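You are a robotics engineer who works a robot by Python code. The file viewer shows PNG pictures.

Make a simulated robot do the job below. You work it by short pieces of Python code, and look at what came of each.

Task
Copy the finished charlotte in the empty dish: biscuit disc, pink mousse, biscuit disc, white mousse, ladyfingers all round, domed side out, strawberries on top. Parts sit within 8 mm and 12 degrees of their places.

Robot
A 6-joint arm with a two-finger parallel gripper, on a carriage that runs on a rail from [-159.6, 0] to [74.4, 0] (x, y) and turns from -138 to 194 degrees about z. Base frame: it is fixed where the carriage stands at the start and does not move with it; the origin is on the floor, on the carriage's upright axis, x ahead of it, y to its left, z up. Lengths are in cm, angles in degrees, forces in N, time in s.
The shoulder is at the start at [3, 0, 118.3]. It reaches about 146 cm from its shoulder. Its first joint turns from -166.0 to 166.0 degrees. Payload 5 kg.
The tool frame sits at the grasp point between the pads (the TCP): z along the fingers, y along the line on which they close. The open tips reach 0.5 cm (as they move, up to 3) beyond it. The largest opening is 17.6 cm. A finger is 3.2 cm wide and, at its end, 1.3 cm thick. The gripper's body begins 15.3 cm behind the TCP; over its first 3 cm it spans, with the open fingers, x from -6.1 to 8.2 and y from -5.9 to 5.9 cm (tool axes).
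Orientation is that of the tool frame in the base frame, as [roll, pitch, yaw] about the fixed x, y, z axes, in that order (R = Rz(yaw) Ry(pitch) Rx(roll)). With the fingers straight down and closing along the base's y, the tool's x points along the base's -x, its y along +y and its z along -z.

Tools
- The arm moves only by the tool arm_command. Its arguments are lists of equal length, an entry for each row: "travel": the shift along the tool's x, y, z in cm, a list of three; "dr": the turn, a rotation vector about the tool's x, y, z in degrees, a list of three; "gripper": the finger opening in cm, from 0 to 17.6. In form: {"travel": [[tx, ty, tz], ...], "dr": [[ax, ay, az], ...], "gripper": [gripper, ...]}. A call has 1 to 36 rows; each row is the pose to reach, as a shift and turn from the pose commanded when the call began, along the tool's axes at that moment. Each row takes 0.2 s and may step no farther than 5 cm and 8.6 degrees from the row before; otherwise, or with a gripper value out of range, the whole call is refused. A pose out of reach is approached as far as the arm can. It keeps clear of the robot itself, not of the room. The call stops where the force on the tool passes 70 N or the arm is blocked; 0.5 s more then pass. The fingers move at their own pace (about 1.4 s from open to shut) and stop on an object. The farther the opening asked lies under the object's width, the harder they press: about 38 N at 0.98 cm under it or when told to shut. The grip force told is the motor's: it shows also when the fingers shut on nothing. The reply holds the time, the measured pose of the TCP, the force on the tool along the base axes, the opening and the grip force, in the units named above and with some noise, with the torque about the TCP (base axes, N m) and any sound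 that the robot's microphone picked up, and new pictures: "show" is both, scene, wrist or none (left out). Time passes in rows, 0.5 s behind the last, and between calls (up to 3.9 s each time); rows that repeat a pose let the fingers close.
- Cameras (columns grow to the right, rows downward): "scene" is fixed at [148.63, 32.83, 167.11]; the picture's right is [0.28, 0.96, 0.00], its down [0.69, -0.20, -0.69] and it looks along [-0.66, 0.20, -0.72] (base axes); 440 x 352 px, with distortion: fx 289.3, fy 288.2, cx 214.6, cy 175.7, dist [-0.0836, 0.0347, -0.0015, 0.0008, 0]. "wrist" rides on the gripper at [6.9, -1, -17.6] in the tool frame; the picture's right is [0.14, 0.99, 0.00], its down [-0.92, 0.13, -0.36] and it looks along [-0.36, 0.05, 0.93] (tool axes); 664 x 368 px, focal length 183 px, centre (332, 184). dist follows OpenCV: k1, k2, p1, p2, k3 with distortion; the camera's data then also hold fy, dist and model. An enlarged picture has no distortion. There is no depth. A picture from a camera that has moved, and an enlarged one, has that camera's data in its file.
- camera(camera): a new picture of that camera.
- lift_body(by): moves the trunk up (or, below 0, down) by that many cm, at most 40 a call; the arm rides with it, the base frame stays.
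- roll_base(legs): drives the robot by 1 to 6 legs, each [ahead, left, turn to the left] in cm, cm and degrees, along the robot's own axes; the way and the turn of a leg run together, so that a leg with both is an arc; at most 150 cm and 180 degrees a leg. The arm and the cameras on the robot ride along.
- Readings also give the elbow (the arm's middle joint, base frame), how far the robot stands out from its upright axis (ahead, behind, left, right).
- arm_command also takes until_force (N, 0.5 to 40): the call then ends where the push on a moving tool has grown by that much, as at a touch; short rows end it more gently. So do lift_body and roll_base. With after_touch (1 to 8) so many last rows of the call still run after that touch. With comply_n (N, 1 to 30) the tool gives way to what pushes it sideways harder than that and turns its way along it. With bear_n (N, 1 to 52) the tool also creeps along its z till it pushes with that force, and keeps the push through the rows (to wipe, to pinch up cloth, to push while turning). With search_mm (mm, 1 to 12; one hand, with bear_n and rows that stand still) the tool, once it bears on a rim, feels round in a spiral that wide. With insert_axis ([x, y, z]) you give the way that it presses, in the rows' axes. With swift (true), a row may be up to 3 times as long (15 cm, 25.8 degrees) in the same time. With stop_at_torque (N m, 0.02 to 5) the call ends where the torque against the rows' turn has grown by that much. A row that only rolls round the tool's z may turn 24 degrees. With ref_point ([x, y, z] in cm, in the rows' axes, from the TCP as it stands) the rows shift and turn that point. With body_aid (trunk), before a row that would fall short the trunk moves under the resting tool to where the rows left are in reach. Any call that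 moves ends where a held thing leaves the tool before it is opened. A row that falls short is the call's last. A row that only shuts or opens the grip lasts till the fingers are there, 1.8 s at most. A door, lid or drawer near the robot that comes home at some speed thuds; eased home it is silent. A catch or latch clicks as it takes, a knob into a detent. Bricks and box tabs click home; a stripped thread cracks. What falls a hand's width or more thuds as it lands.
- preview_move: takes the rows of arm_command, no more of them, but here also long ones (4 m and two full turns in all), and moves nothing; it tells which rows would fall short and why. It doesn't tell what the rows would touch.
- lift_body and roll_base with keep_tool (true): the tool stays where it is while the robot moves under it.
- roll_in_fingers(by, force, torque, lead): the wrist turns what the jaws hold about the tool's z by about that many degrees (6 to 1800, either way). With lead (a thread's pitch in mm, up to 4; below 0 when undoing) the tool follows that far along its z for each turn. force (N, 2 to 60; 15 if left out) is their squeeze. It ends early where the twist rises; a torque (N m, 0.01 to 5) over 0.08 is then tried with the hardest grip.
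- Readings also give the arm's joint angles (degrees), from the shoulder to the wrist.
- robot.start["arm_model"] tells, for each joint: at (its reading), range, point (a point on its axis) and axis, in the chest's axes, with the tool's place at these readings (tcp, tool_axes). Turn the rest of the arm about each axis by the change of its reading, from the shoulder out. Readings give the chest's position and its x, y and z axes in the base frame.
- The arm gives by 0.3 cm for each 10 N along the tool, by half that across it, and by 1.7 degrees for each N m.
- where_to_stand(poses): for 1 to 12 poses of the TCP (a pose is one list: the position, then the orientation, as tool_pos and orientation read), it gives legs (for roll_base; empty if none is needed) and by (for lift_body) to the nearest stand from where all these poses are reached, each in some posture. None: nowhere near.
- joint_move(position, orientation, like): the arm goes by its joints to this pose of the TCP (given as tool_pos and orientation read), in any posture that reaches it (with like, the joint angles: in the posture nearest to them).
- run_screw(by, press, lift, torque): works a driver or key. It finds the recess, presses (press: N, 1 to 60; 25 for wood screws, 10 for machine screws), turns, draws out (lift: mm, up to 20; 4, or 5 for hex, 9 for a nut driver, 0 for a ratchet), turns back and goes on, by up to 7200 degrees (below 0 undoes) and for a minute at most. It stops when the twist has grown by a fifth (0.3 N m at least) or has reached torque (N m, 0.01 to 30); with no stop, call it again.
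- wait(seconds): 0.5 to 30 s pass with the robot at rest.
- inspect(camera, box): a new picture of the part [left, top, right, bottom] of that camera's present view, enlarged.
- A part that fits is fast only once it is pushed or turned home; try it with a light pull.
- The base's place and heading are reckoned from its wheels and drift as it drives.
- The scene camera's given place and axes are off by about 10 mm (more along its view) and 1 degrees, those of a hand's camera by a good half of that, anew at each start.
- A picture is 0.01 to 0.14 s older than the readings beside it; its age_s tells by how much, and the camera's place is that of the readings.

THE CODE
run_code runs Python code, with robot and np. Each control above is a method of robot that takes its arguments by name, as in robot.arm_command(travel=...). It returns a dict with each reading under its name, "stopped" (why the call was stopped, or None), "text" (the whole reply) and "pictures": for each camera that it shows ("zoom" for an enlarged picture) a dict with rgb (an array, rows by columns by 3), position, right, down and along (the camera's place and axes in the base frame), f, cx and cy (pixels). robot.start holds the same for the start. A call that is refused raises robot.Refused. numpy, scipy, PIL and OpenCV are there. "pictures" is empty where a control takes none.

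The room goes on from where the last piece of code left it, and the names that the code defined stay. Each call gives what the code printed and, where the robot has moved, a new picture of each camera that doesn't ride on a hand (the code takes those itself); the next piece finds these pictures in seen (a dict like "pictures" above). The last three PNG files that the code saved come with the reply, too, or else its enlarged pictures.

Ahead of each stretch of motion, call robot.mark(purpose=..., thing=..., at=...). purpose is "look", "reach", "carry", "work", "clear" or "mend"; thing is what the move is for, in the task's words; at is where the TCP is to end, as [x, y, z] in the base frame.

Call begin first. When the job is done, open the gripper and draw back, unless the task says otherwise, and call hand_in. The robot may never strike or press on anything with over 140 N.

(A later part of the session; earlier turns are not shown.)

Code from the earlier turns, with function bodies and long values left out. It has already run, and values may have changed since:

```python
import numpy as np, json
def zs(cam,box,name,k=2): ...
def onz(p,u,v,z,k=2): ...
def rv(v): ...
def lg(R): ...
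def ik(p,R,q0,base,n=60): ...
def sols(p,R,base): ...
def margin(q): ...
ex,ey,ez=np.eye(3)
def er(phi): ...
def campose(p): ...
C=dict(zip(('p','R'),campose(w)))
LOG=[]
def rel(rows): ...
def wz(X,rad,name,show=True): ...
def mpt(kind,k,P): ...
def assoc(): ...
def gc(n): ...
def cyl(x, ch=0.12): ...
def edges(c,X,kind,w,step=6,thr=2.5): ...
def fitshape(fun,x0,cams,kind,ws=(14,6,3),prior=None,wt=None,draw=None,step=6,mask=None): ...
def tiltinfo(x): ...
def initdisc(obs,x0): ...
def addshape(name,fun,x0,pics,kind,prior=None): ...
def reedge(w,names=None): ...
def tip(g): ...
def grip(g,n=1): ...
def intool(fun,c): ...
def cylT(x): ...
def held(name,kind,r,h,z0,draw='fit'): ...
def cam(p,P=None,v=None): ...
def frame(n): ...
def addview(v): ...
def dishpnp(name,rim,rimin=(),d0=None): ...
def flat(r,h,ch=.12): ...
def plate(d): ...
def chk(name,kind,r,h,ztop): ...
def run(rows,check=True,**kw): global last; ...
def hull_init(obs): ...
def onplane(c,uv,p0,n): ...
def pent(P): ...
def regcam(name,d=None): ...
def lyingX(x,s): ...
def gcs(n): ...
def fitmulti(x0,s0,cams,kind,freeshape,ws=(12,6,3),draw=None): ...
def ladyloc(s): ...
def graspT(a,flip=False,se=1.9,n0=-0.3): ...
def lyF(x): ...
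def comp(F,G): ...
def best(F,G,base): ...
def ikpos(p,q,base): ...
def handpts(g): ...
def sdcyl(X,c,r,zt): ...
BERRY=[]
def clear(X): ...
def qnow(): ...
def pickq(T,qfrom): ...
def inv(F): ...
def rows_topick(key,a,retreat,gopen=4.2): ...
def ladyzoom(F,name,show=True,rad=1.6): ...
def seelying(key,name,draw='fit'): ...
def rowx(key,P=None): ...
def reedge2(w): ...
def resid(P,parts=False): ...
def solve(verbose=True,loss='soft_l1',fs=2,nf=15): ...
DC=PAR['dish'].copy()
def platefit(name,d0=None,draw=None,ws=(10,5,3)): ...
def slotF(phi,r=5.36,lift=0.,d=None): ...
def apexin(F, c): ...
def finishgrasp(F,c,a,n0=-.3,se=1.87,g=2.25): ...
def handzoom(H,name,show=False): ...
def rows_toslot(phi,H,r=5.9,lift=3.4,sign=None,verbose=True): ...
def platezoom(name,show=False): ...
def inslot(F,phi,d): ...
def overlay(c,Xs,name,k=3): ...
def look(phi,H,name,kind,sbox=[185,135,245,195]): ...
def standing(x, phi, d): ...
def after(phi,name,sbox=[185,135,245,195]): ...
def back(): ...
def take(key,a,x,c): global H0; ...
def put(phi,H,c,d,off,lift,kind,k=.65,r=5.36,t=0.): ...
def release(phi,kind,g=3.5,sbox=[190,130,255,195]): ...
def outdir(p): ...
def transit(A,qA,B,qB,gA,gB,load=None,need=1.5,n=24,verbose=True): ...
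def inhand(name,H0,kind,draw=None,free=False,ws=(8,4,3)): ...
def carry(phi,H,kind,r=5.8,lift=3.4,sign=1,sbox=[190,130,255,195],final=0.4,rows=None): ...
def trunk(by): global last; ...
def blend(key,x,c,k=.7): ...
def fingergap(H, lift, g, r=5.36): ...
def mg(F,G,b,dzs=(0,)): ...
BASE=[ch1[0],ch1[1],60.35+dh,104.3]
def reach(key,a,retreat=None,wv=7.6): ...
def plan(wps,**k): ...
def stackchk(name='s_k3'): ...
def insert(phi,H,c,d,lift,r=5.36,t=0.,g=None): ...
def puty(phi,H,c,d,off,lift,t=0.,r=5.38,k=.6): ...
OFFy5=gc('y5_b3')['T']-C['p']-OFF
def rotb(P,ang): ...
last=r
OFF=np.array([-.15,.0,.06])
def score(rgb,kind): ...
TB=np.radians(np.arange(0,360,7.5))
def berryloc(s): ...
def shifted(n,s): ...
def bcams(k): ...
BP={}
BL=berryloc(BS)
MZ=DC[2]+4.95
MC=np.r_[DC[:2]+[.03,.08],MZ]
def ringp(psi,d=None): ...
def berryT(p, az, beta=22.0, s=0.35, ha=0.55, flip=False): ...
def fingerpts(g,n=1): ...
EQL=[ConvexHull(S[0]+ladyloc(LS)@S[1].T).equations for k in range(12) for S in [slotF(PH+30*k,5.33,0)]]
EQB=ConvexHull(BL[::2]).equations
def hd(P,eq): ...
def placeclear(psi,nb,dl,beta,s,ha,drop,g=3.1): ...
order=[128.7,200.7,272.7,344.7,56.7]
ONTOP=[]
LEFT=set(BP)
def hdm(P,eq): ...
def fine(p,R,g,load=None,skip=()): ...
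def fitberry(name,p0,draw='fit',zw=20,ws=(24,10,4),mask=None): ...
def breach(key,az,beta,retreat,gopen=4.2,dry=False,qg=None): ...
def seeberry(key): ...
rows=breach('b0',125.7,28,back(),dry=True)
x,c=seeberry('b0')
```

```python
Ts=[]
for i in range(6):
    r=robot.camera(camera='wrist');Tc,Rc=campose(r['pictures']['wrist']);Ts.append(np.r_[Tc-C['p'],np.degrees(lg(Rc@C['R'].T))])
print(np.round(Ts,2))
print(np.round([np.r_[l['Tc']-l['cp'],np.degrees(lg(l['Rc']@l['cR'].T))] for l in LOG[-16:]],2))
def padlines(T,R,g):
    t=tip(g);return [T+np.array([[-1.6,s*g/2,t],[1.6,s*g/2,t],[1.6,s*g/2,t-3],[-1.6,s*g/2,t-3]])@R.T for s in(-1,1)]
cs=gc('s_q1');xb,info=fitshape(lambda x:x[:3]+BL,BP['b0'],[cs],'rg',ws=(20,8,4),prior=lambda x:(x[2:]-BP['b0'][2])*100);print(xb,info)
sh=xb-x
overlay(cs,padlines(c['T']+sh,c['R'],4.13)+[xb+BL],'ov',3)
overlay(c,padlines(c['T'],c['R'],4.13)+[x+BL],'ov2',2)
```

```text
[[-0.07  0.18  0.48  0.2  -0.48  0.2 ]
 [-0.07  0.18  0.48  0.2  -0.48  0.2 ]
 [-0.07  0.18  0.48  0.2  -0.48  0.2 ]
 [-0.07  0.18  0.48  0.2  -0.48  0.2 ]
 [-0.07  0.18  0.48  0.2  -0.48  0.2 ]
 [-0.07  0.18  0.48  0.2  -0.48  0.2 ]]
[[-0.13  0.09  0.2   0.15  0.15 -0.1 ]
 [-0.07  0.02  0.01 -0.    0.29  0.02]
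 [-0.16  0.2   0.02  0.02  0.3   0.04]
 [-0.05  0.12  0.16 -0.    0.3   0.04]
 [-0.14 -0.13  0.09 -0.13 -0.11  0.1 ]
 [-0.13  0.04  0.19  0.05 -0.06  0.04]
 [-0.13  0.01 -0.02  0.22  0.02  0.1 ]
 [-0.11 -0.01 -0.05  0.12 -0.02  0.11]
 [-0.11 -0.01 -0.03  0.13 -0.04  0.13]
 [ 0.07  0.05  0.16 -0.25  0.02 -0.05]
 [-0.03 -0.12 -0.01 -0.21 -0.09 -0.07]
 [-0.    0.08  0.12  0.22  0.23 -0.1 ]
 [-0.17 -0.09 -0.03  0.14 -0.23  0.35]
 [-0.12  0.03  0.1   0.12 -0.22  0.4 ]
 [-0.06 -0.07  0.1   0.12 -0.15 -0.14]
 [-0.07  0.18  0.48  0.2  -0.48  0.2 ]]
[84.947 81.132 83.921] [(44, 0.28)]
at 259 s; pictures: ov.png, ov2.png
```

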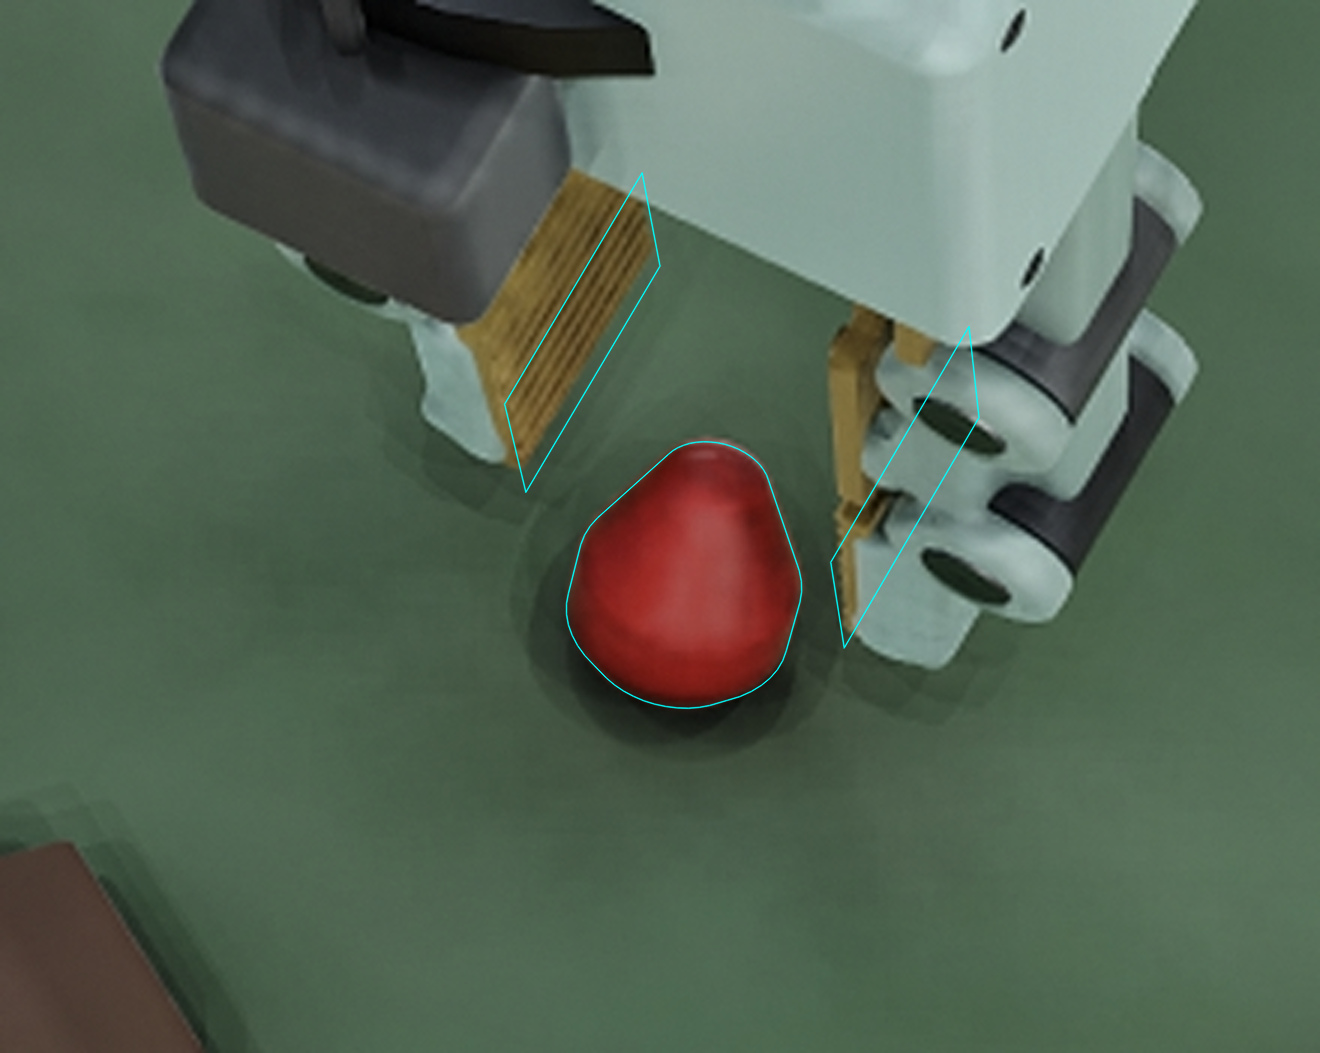

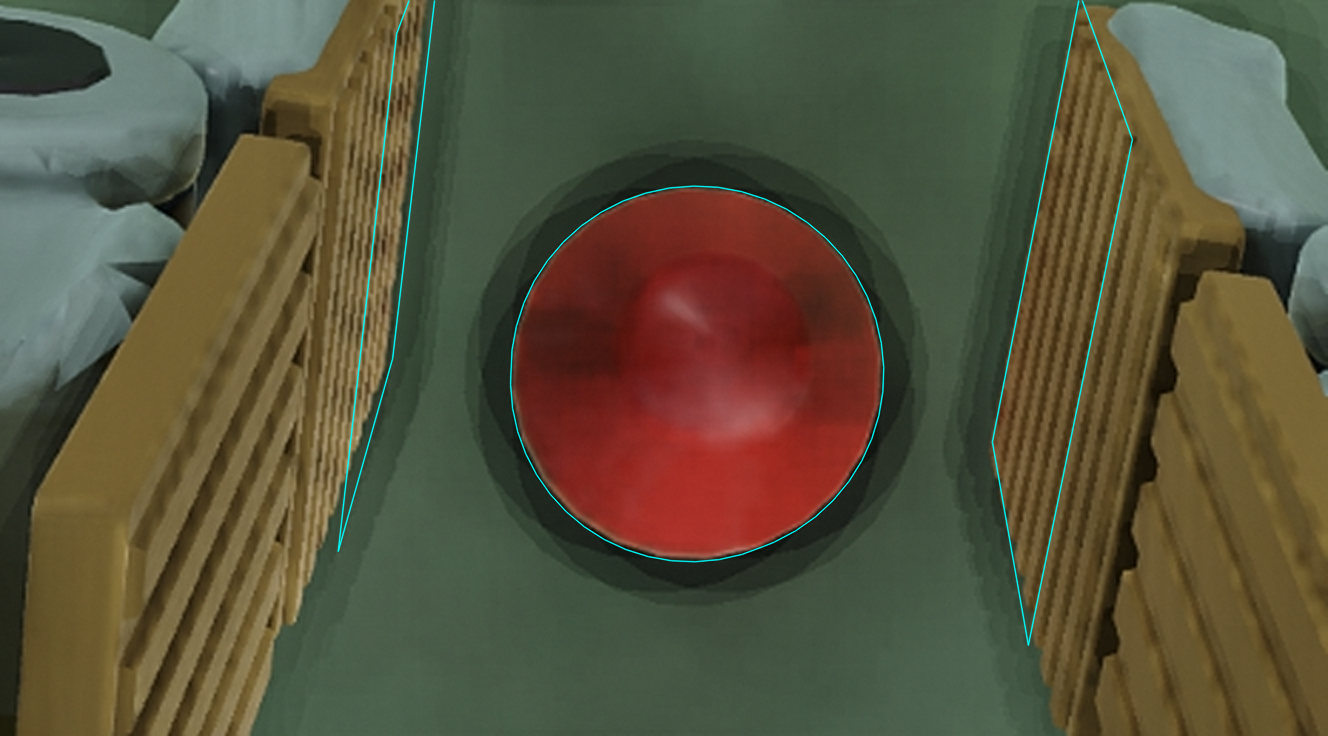

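```python
C['R']=rv(np.radians([.15,-.4,.2]))@C['R'];C['p']=C['p']+[.03,.14,.28]
def fitberry(name,p0,draw='fit',ws=(24,10,4),mask=None,c=None):
    c=gc(name) if c is None else c
    x,info=fitshape(lambda x:np.r_[x[:2],p0[2]]+BL*[x[2],x[2],1],np.r_[p0[:2],1.013],[c],'rg',ws=ws,step=6,prior=lambda x:(x[2:]-1.013)*100,draw=draw,mask=mask);return np.r_[x[:2],p0[2]],c,(info,round(x[2],3))
def seeberry(key):
    wz(BP[key][None]+[0,0,1.3],3.6,'q1',False);c=gc('q1');p0=BP[key]+(c['T']-C['p']-OFF)*[1,1,0];p0[2]=83.92
    x,c,info=fitberry('q1',p0);print('seen',x,'vs expected',x-p0,info);return x,c
def btake(key,az,beta,x,c,g=2.3,k=.7):
    global HB
    T=berryT(x,az,beta);dv=T[0]-c['T'];nom=berryT(BP[key],az,beta)[0]-OFF-C['p'];print('move',dv,'nominal',nom)
    dv=np.r_[nom[:2]+k*(dv-nom)[:2],dv[2]-.03];assert np.linalg.norm(dv)<1.7
    p0=C['p'].copy();g0=C['g']
    run([(p0+dv*.6,C['R'],g0),(p0+dv,C['R'],g0),(p0+dv,C['R'],g),(p0+dv,C['R'],g)]);assert not last['stopped']
    LEFT.discard(key)
    wz(x[None]+[0,0,1.3],3.6,'q2',False);y,c2,info=fitberry('q2',x,draw='fit2');HB=c2['R'].T@(y-c2['T'])
    ap=c2['T']+c2['R']@[-1.6,0,2.96]-y;print('berry',y,info,'apex s %.2f t %.2f h %.2f'%(-ap@er(az),ap@er(az+90),ap[2]))
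    return (HB,c2['R'].T.copy())
x,c=seeberry('b0')
H=btake('b0',125.7,28,x,c)
zs('scene',[262,165,302,197],'s_q2')
```

```text
seen [85.078 81.338 83.92 ] vs expected [0.124 0.112 0.   ] ([(99, 0.31)], np.float64(1.015))
move [ 0.094 -0.028 -1.321] nominal [-0.03 -0.14 -1.18]
t 260.7 n 4 pos [85.15, 81.08, 87.85] err [-0.17, 0.02, 0.22] rot [-0.05, -0.08, 0.05] g 2.56 6.4 F [-0.5, -0.3, 1.2] q [ 13.  36. 110.  54.  29.  73.]  
berry [85.026 81.198 83.92 ] ([(98, 0.38)], np.float64(1.018)) apex s 0.25 t -0.03 h 0.54
at 261 s; pictures: scene, fit.png, fit2.png, s_q2.png
```

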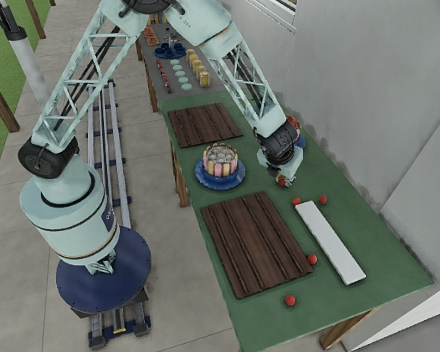

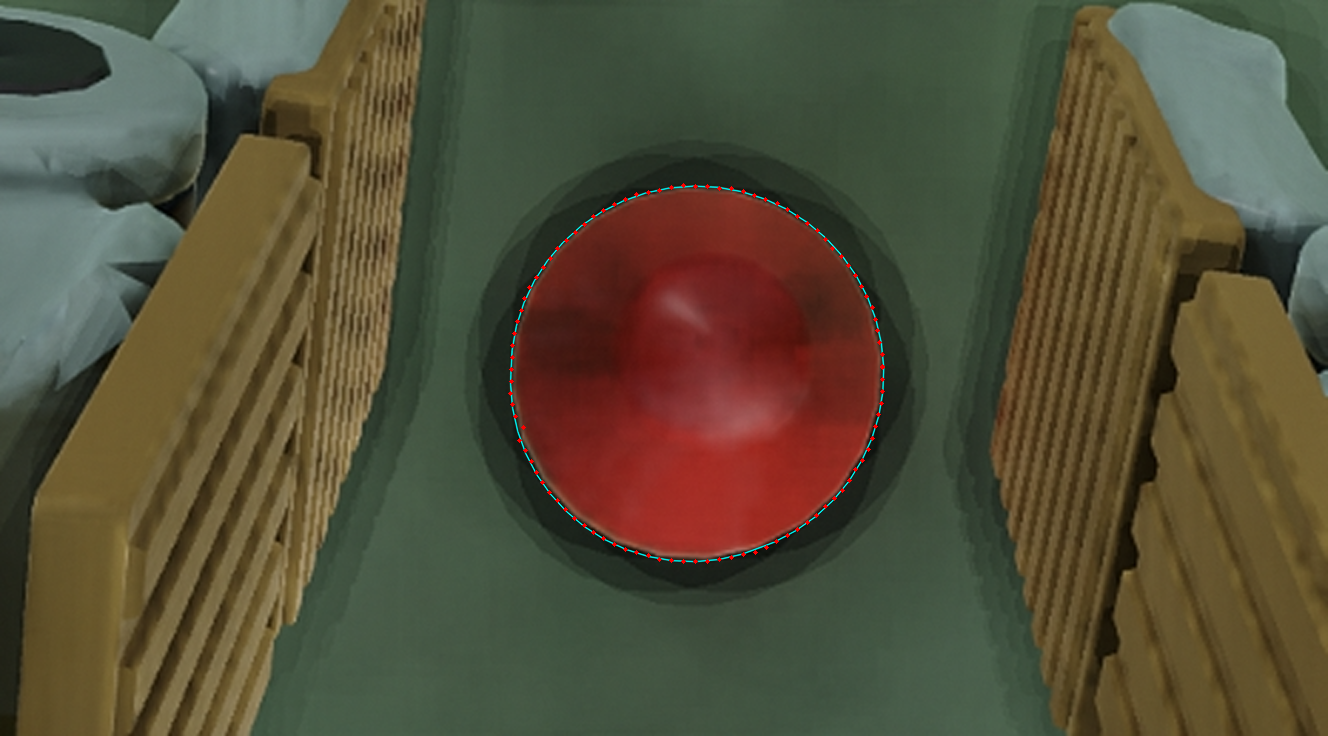

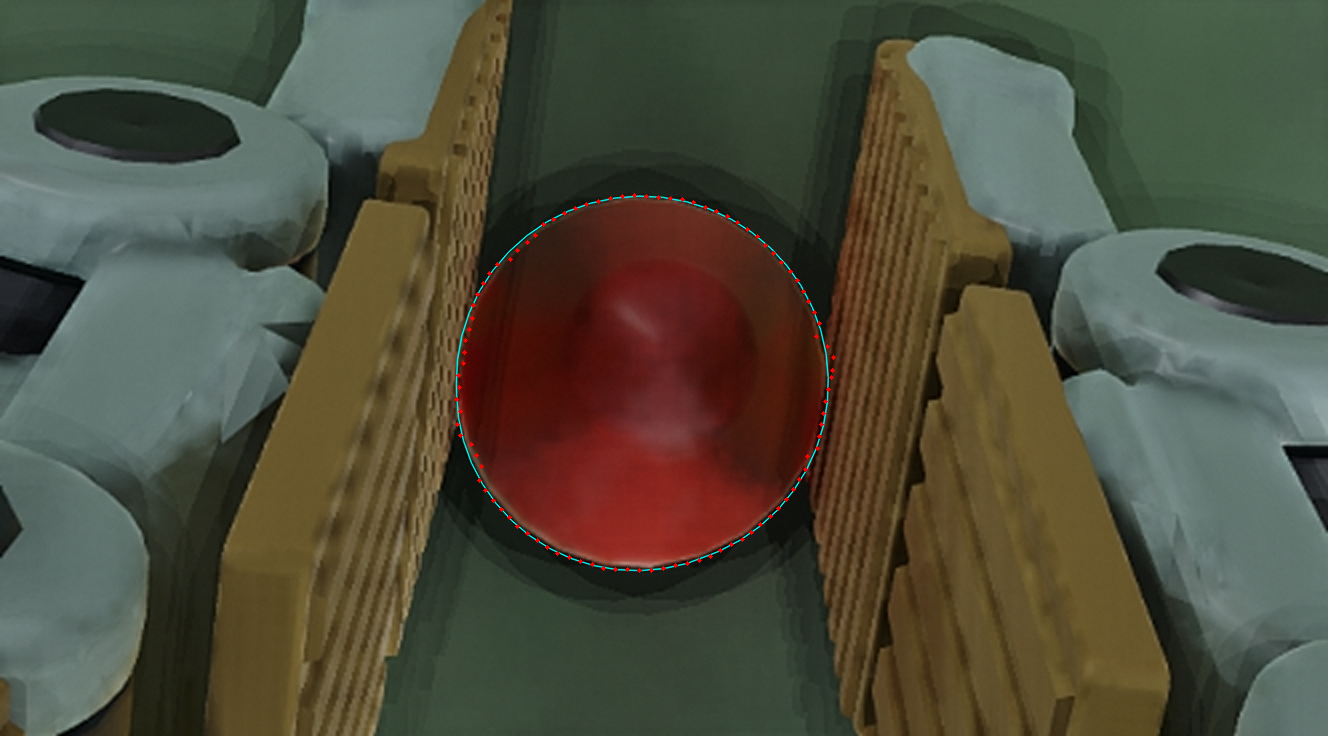

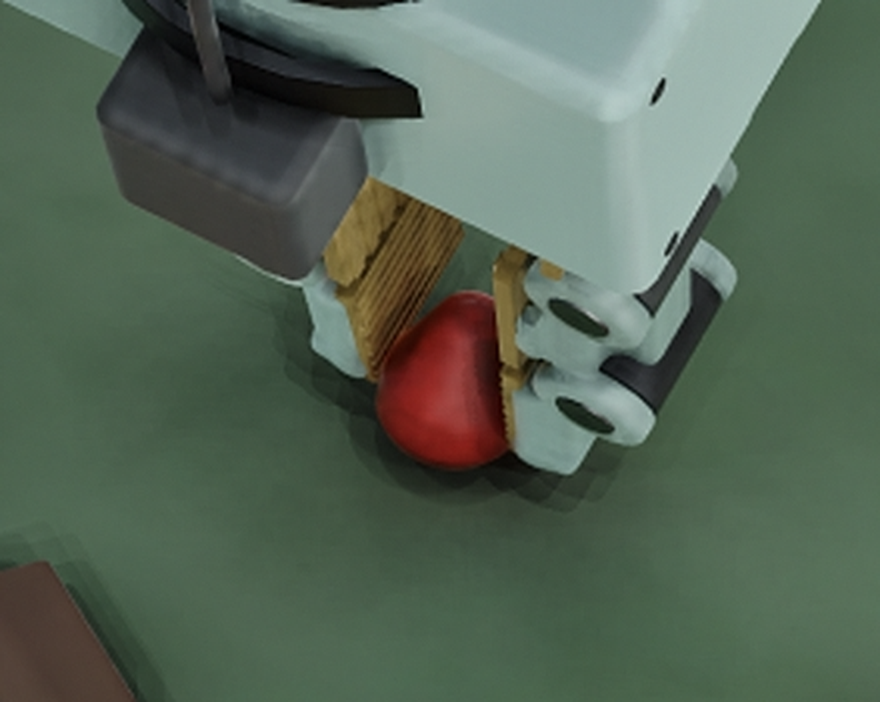

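```python
def bplaceT(H,psi,az,beta,lift,d=None):
    R=berryT(MC,az,beta)[1];return ringp(psi,d)+ez*lift-R@H[0],R
def bcarry(H,psi,az,beta,liftv=np.array([0,0,4.]),lift=1.3,high=4.4,dry=False,sbox=[197,136,245,174]):
    load=H[0]+BL[::6]@H[1].T
    E=bplaceT(H,psi,az,beta,lift);E=(E[0]-OFF,E[1]);B=(E[0]+ez*(high-lift),E[1]);g=C['g']
    A=(C['p']+liftv,C['R']);qA=ik(*A,qnow(),BASE)[0]
    qs=[q for q in sols(*B,BASE) if q[4]>0 and margin(q)>1.2];qB=min(qs,key=lambda q:np.abs(q-qA).max());print(qA.round(),qB.round())
    W=transit(A,qA,B,qB,g,g,load,need=1.2)
    rows=plan([(A[0],A[1],g)]+W+[(B[0],B[1],g),(E[0],E[1],g)],vend=.6,acc=1.3,blend=2.5)
    fc=[fine(p+OFF,R,g,load) for p,R,g in rows];print(fc)
    pv=robot.preview_move(**rel(rows[:36]))['text'];assert 'every row is in reach' in pv,pv
    if dry:return rows
    assert min(f[0] for f in fc)>.4
    robot.mark(purpose='carry',thing='strawberry',at=(E[0]-ez*(lift-.2)).round(1).tolist())
    run(rows);assert not last['stopped']
    return bover(H,psi,sbox)
def bover(H,psi,sbox=[197,136,245,174]):
    platezoom('q3_pl');d,info=platefit('q3_pl',draw='fit');c=gc('q3_pl');print('dish',d,info,'off',c['T']+DC[:3]-d-C['p'])
    p=c['T']+c['R']@H[0];wz(p[None]+[0,0,1.3],4.2,'q3',False);y,c,info=fitberry('q3',p,draw='fit2');print('slip',y-p,info)
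    v=y-ringp(psi,np.r_[d[:2],DC[2]]);print('from ring: r %.2f t %.2f z %.2f (plate z %.2f)'%(v@er(psi),v@er(psi+90),v[2],d[2]-DC[2]))
    zs('scene',sbox,'s_q3')
    return y,c,d
rows=bcarry(H,128.7,125.7,28,dry=True,high=3.5)
```

```text
[ 13.  34. 109.  50.  32.  78.] [  5.  13. 133.  56.  26.  78.]
path 26 (np.float64(0.0), 0, None) clear 1.2
[(4.19, 'board'), (4.59, 'board'), (4.89, 'board'), (6.88, 'board'), (6.93, 'lady'), (4.16, 'lady'), (2.47, 'lady'), (1.63, 'lady'), (1.86, 'lady'), (2.14, 'lady'), (1.98, 'lady'), (1.2, 'lady'), (0.94, 'lady'), (0.95, 'lady')]
at 261 s; pictures: scene
```

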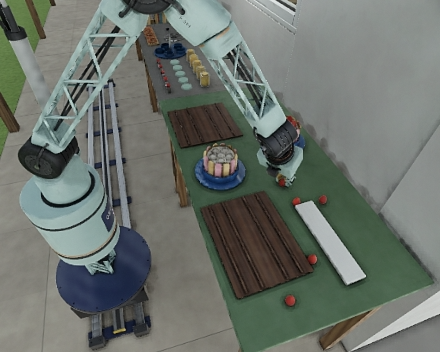

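```python
y,c,d=bcarry(H,128.7,125.7,28,high=4.6)
```

```text
[ 13.  34. 109.  50.  32.  78.] [  5.  12. 133.  54.  27.  81.]
path 26 (np.float64(0.0), 0, 0) clear 1.3
[(4.19, 'board'), (4.54, 'board'), (4.6, 'board'), (6.6, 'board'), (7.68, 'lady'), (4.77, 'lady'), (2.84, 'lady'), (2.0, 'lady'), (2.24, 'lady'), (12.69, 'board'), (13.46, 'board'), (2.01, 'lady'), (1.23, 'lady'), (0.95, 'lady'), (0.95, 'lady')]
t 264.2 n 15 pos [69.88, 62.64, 98.24] err [-0.15, -0.04, 0.14] rot [0.21, -0.07, 0.18] g 2.56 6.0 F [-0.1, 0.4, 0.8] q [  5.  15. 134.  62.  25.  72.]  
dish [71.42  60.339 88.045] [(107, 0.15)] off [-0.082 -0.066  0.083]
slip [-0.003  0.028  0.   ] ([(81, 0.48)], np.float64(0.98))
from ring: r -0.06 t -0.04 z 1.38 (plate z 0.06)
at 264 s; pictures: scene, fit.png, fit2.png, s_q3.png
```

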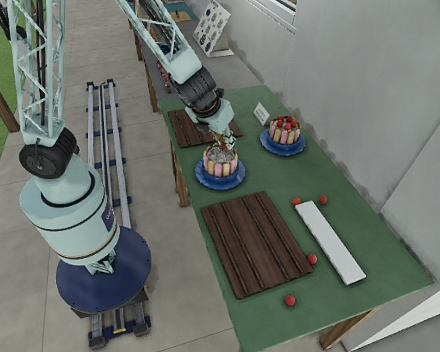

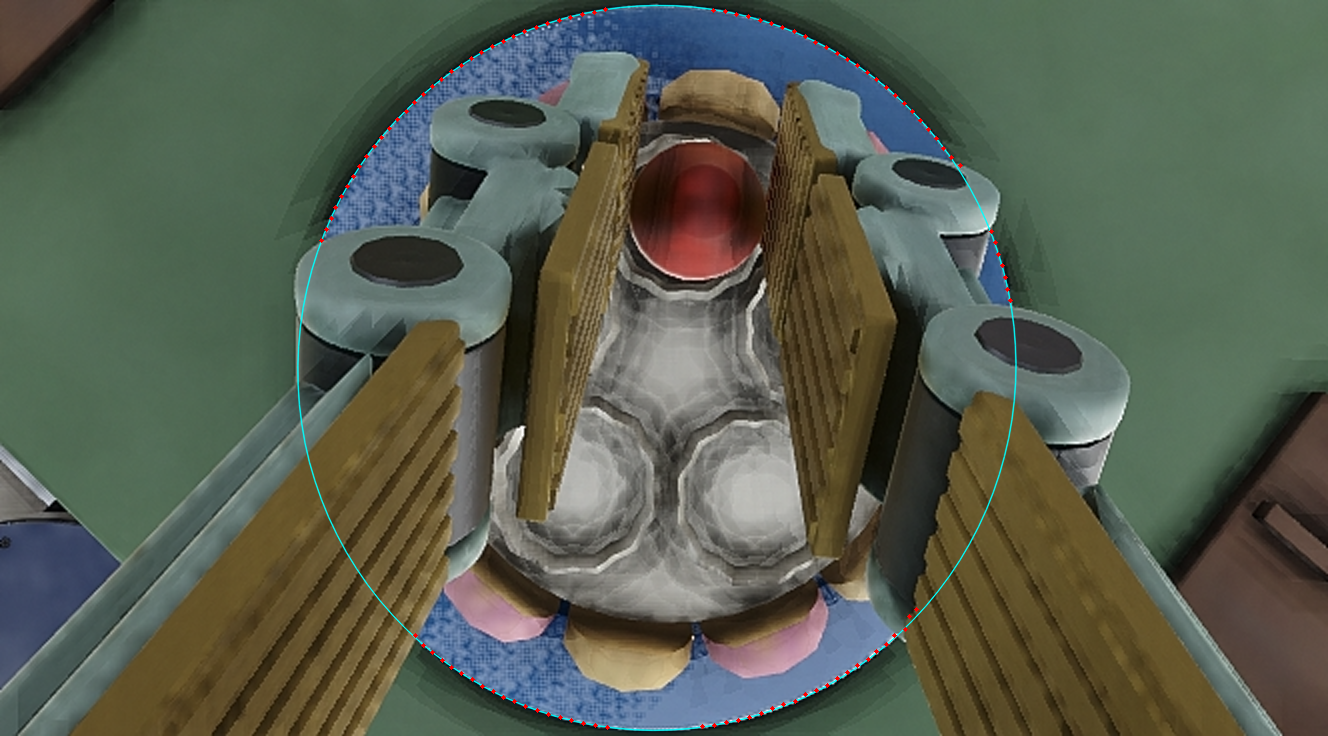

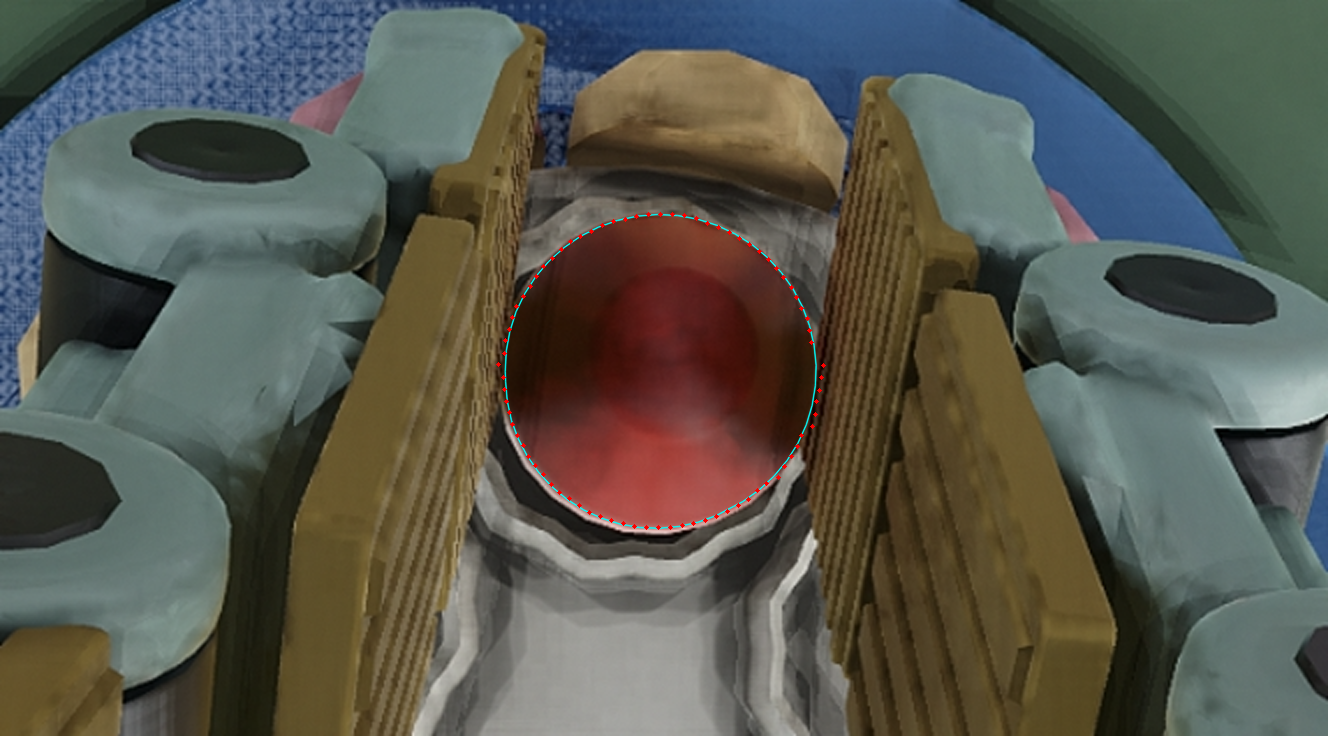

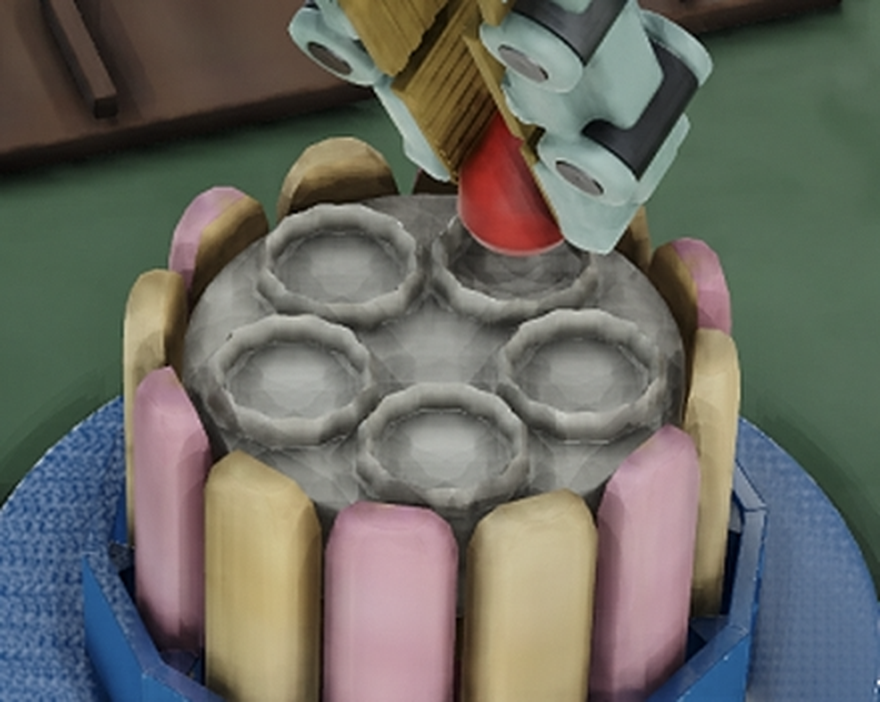

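```python
def ringX(psi,d,r=1.58,h=.5):return ringp(psi,np.r_[d[:2],DC[2]])+np.c_[r*np.cos(TB),r*np.sin(TB),np.full(len(TB),h)]
overlay(gc('q3_pl'),[ringX(a,d) for a in order],'ov',2)
overlay(gc('q3'),[ringX(a,d) for a in order],'ov2',2)
cs=gc('s_q3');overlay(cs,[ringX(a,DC) for a in order]+[y+np.r_[DC[:2]-d[:2],0]+BL],'ov3',3)
```

```text
at 264 s; pictures: ov.png, ov2.png, ov3.png
```

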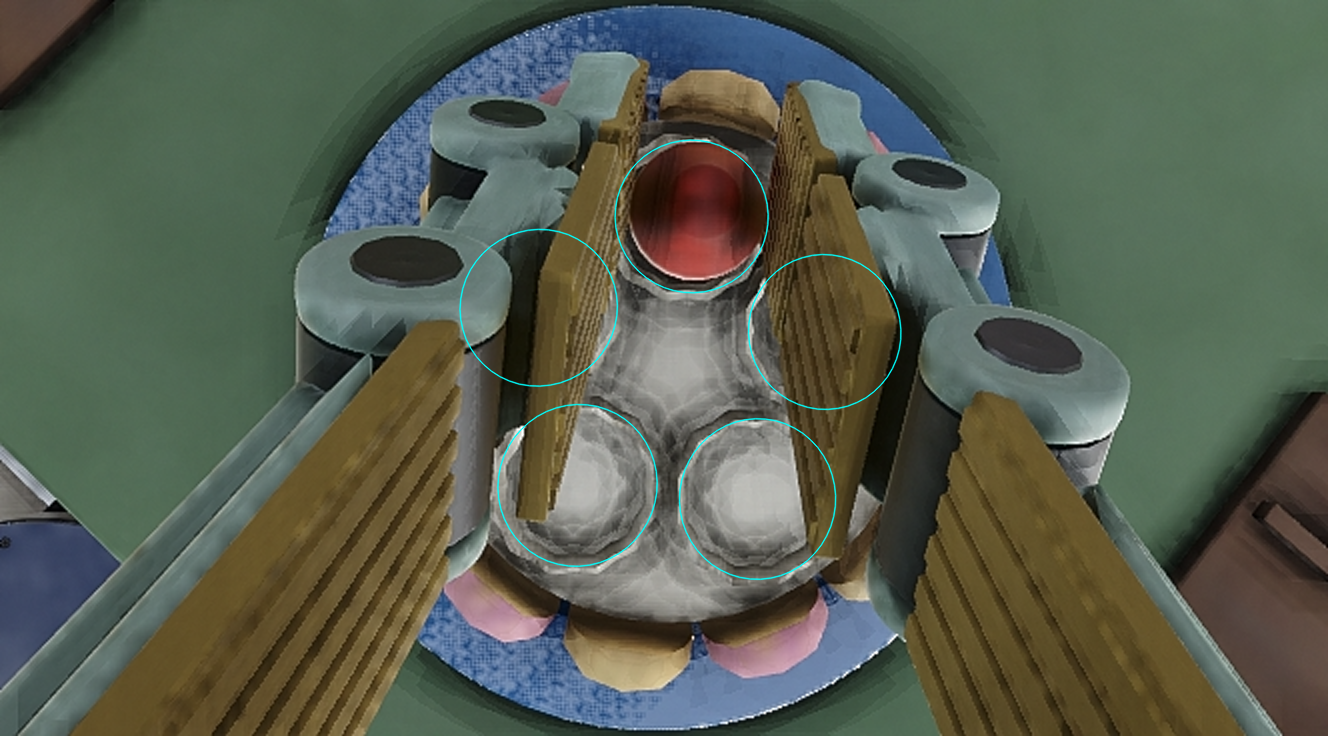

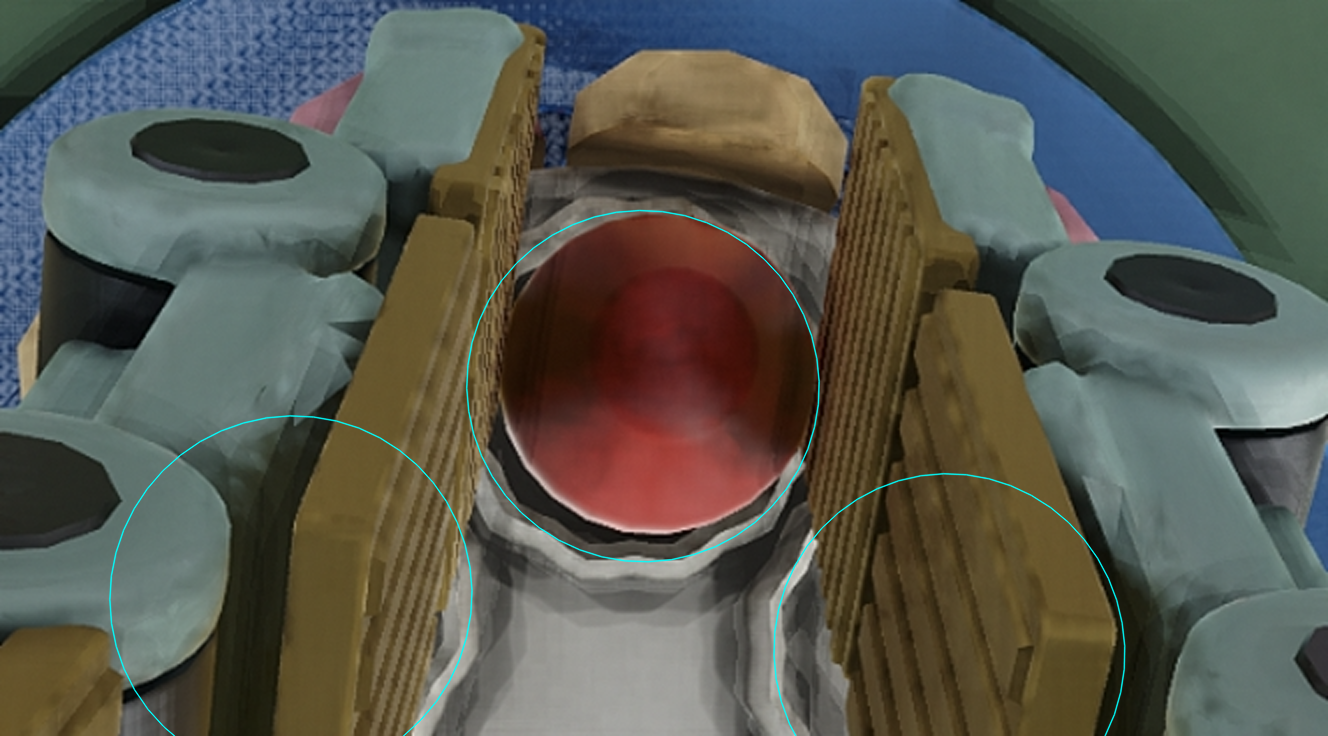

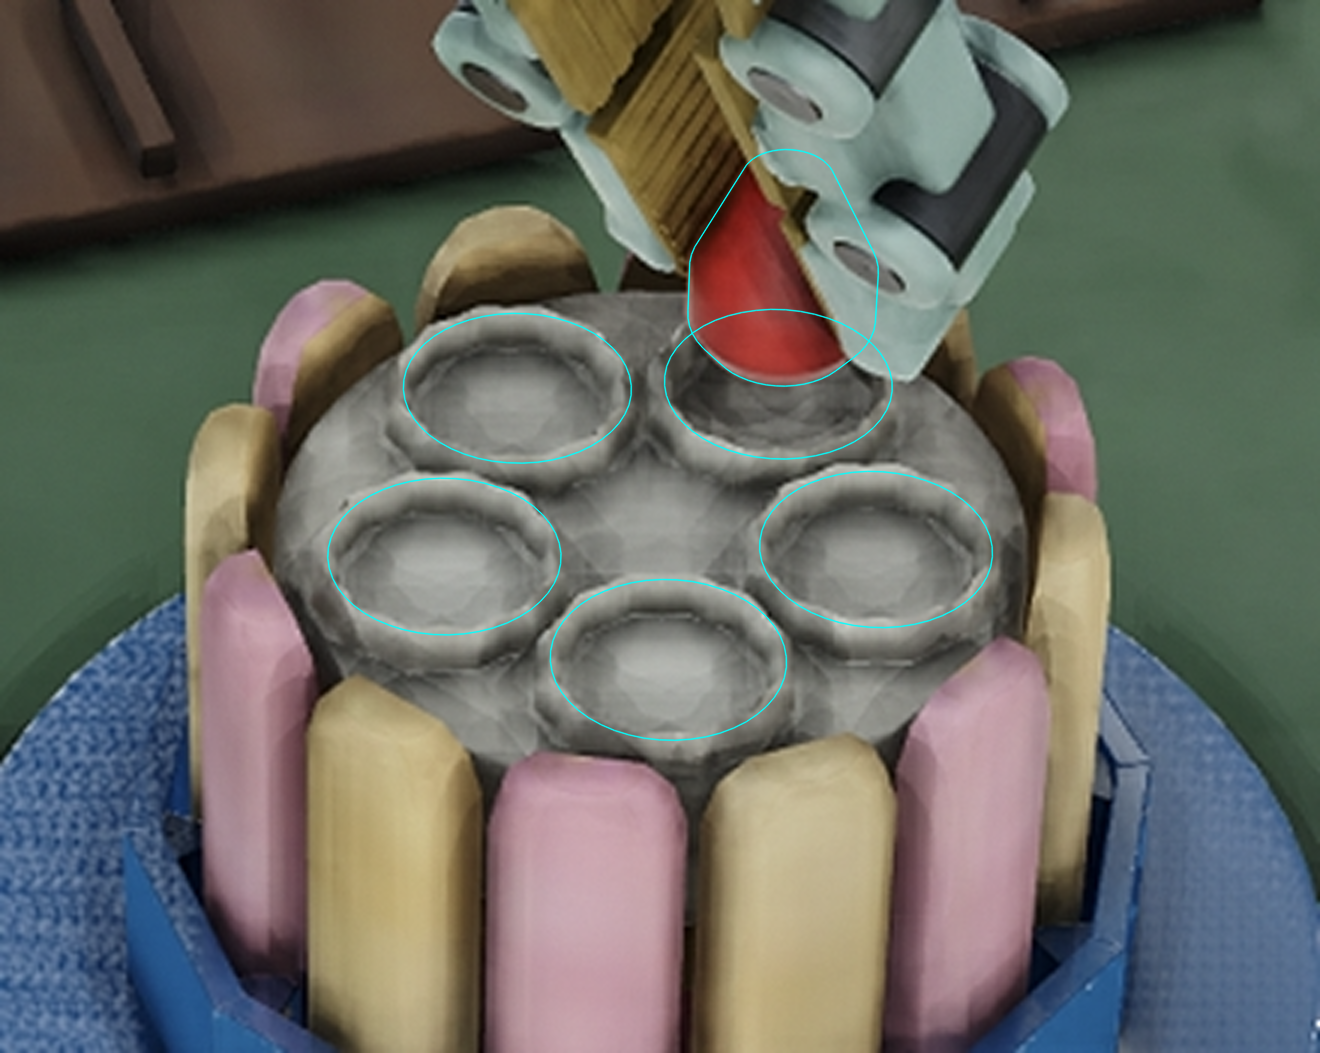

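```python
def bput(H,psi,y,d,drop=.17,k=.6,g=3.0,sbox=[197,136,245,174],dr=0.):
    v=y-ringp(psi,np.r_[d[:2],DC[2]])-er(psi)*dr;dv=np.r_[-k*v[:2],drop-v[2]];assert np.linalg.norm(dv[:2])<.5 and -1.7<dv[2]<0
    p0=C['p'].copy();R=C['R'];g0=C['g']
    run([(p0+dv*[.9,.9,.35],R,g0),(p0+dv*[1,1,.7],R,g0),(p0+dv*[1,1,.92],R,g0),(p0+dv,R,g0)],until_force=2.5)
    platezoom('q4_pl');d2,info=platefit('q4_pl');c=gc('q4_pl');p=c['T']+c['R']@H[0];v=p-ringp(psi,np.r_[d2[:2],DC[2]])
    print('from ring: r %.2f t %.2f z %.2f (plate z %.2f)'%(v@er(psi),v@er(psi+90),v[2],d2[2]-DC[2]))
    if last['stopped'] or np.linalg.norm(v[:2])>.25 or v[2]>.42:
        wz(p[None]+[0,0,1.3],4.2,'q4',True);zs('scene',sbox,'s_q4');return
    brelease(psi,g,sbox)
def brelease(psi,g=3.0,sbox=[197,136,245,174]):
    robot.mark(purpose='clear',thing='strawberry',at=(C['p']+[0,0,3.5]).round(1).tolist());grip(g)
    platezoom('q5_pl');d,info=platefit('q5_pl');p=ringp(psi,np.r_[d[:2],DC[2]]);wz(p[None]+[0,0,1.3],4.2,'q5',False);y,c,info=fitberry('q5',p,draw='fit2');v=y-p
    print('stands: r %.2f t %.2f'%(v@er(psi),v@er(psi+90)),info,'off',c['T']+DC[:3]-d-C['p'])
    ONTOP.append(ringp(psi)+v)
    if not BERRY:BERRY.append(1)
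    zs('scene',sbox,'s_q5')
bput(H,128.7,y,d)
```

```text
t 265.5 n 4 pos [69.81, 62.76, 96.87] err [-0.11, 0.03, 0.07] rot [0.22, -0.13, 0.15] g 2.56 6.1 F [-0.1, -0.1, -0.3] q [  5.  16. 135.  66.  24.  68.]  
from ring: r 0.03 t 0.06 z 0.10 (plate z 0.06)
t 266.0 n 1 pos [69.81, 62.75, 96.88] err [-0.11, 0.03, 0.08] rot [0.23, -0.13, 0.15] g 3.0 0.2 F [0.0, 1.1, 0.0] q [  5.  16. 135.  66.  24.  68.]  
stands: r -0.06 t 0.12 ([(88, 1.4)], np.float64(1.171)) off [-0.188 -0.057  0.006]
at 266 s; pictures: scene, fit2.png, s_q5.png
```

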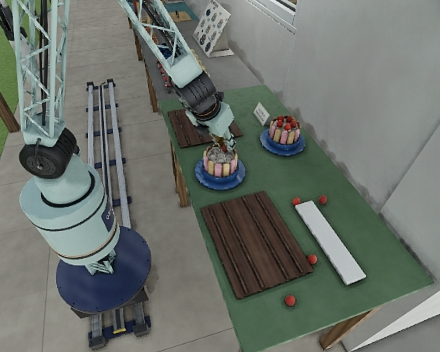

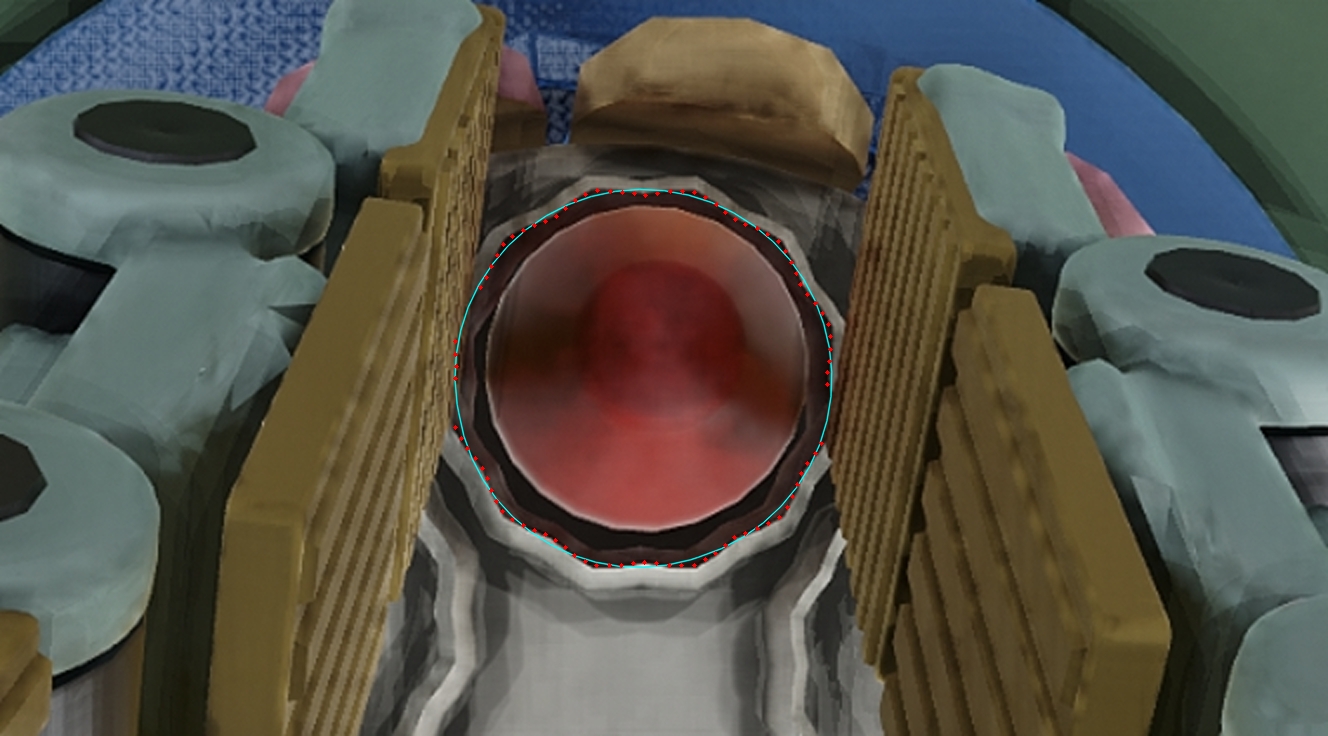

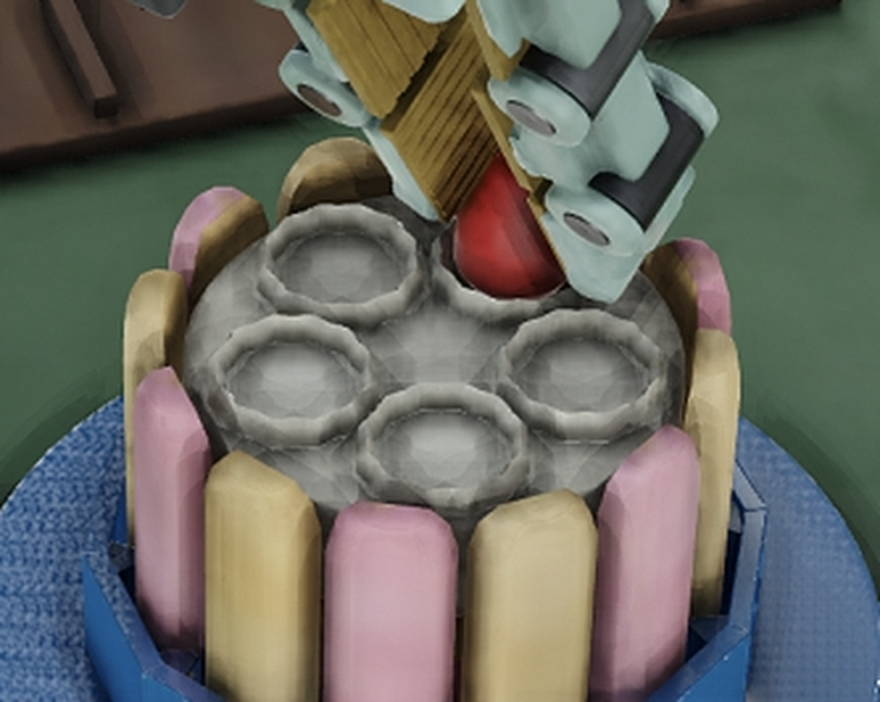

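```python
ONTOP[0]=ringp(128.7);OFF=np.array([-.13,-.02,.09])
rows=breach('b1',183,24,np.array([0,0,4.4]),dry=True)
T=berryT(BP['b1'],183,24);print(fine(T[0],T[1],4.2,skip=['b1']))
```

```text
[  5.  12. 133.  54.  27.  80.] [17. 46. 80. 22. 69. 48.]
path 34 (np.float64(3.0), 0, 0) clear 1.9
[(0.31, 'top0'), (1.44, 'top0'), (2.47, 'top0'), (2.95, 'top0'), (5.09, 'top0'), (8.16, 'top0'), (11.35, 'top0'), (10.49, 'strip'), (9.08, 'strip'), (6.87, 'b1'), (4.87, 'b1'), (3.42, 'b1'), (2.44, 'b1'), (1.6, 'b1'), (1.15, 'strip'), (0.87, 'strip'), (0.83, 'strip')]
(0.59, 'strip')
at 266 s; pictures: scene
```

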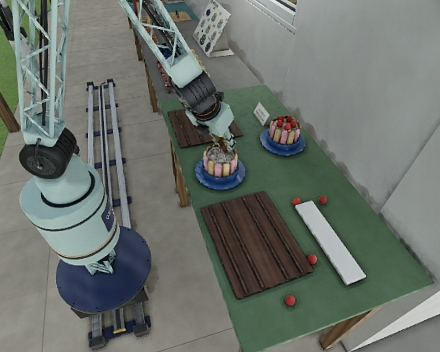

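```python
def lagcheck(rows,load=None,tau=.17,skip=()):
    P=np.array([C['p']]+[r[0] for r in rows]+[rows[-1][0]]*2);Rs=[C['R']]+[r[1] for r in rows]+[rows[-1][1]]*2;gs=[C['g']]+[r[2] for r in rows]+[rows[-1][2]]*2
    p=P[0].copy();R=Rs[0];out=[];dt=.05;a=1-np.exp(-dt/tau)
    for i in range(len(P)-1):
        for j in range(1,5):
            tp_=P[i]+(P[i+1]-P[i])*j/4;tR=Rs[i]@rv(lg(Rs[i].T@Rs[i+1])*j/4);p=p+a*(tp_-p);R=R@rv(a*lg(R.T@tR))
            if j%2==0:out.append(fine(p+OFF,R,gs[max(i-1,0)],load,skip))
    return out
lc=lagcheck(rows);print([v for v,k in lc])
assert min(v for v,k in lc[4:])>.45
robot.mark(purpose='reach',thing='strawberry',at=(T[0]-OFF).round(1).tolist())
run(rows);assert not last['stopped']
x,c=seeberry('b1');zs('scene',[197,136,245,174],'s_top')
```

```text
[0.21, 0.21, 0.38, 0.72, 0.98, 1.54, 1.78, 2.15, 2.59, 3.54, 4.55, 6.08, 7.52, 9.11, 10.57, 8.38, 9.73, 10.12, 9.34, 8.62, 7.46, 6.38, 5.4, 4.45, 3.67, 3.07, 2.57, 2.07, 1.61, 1.45, 1.29, 1.09, 0.89, 0.88, 0.87, 0.86, 0.84, 0.84]
t 269.7 n 17 pos [94.97, 81.68, 88.7] err [-0.06, -0.05, 0.18] rot [0.07, 0.03, -0.22] g 4.11 0.2 F [0.0, -0.2, -0.3] q [18. 47. 81. 22. 66. 47.]  
seen [95.027 81.684 83.92 ] vs expected [0.163 0.009 0.   ] ([(75, 0.42)], np.float64(1.025))
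at 270 s; pictures: scene, fit.png, s_top.png
```

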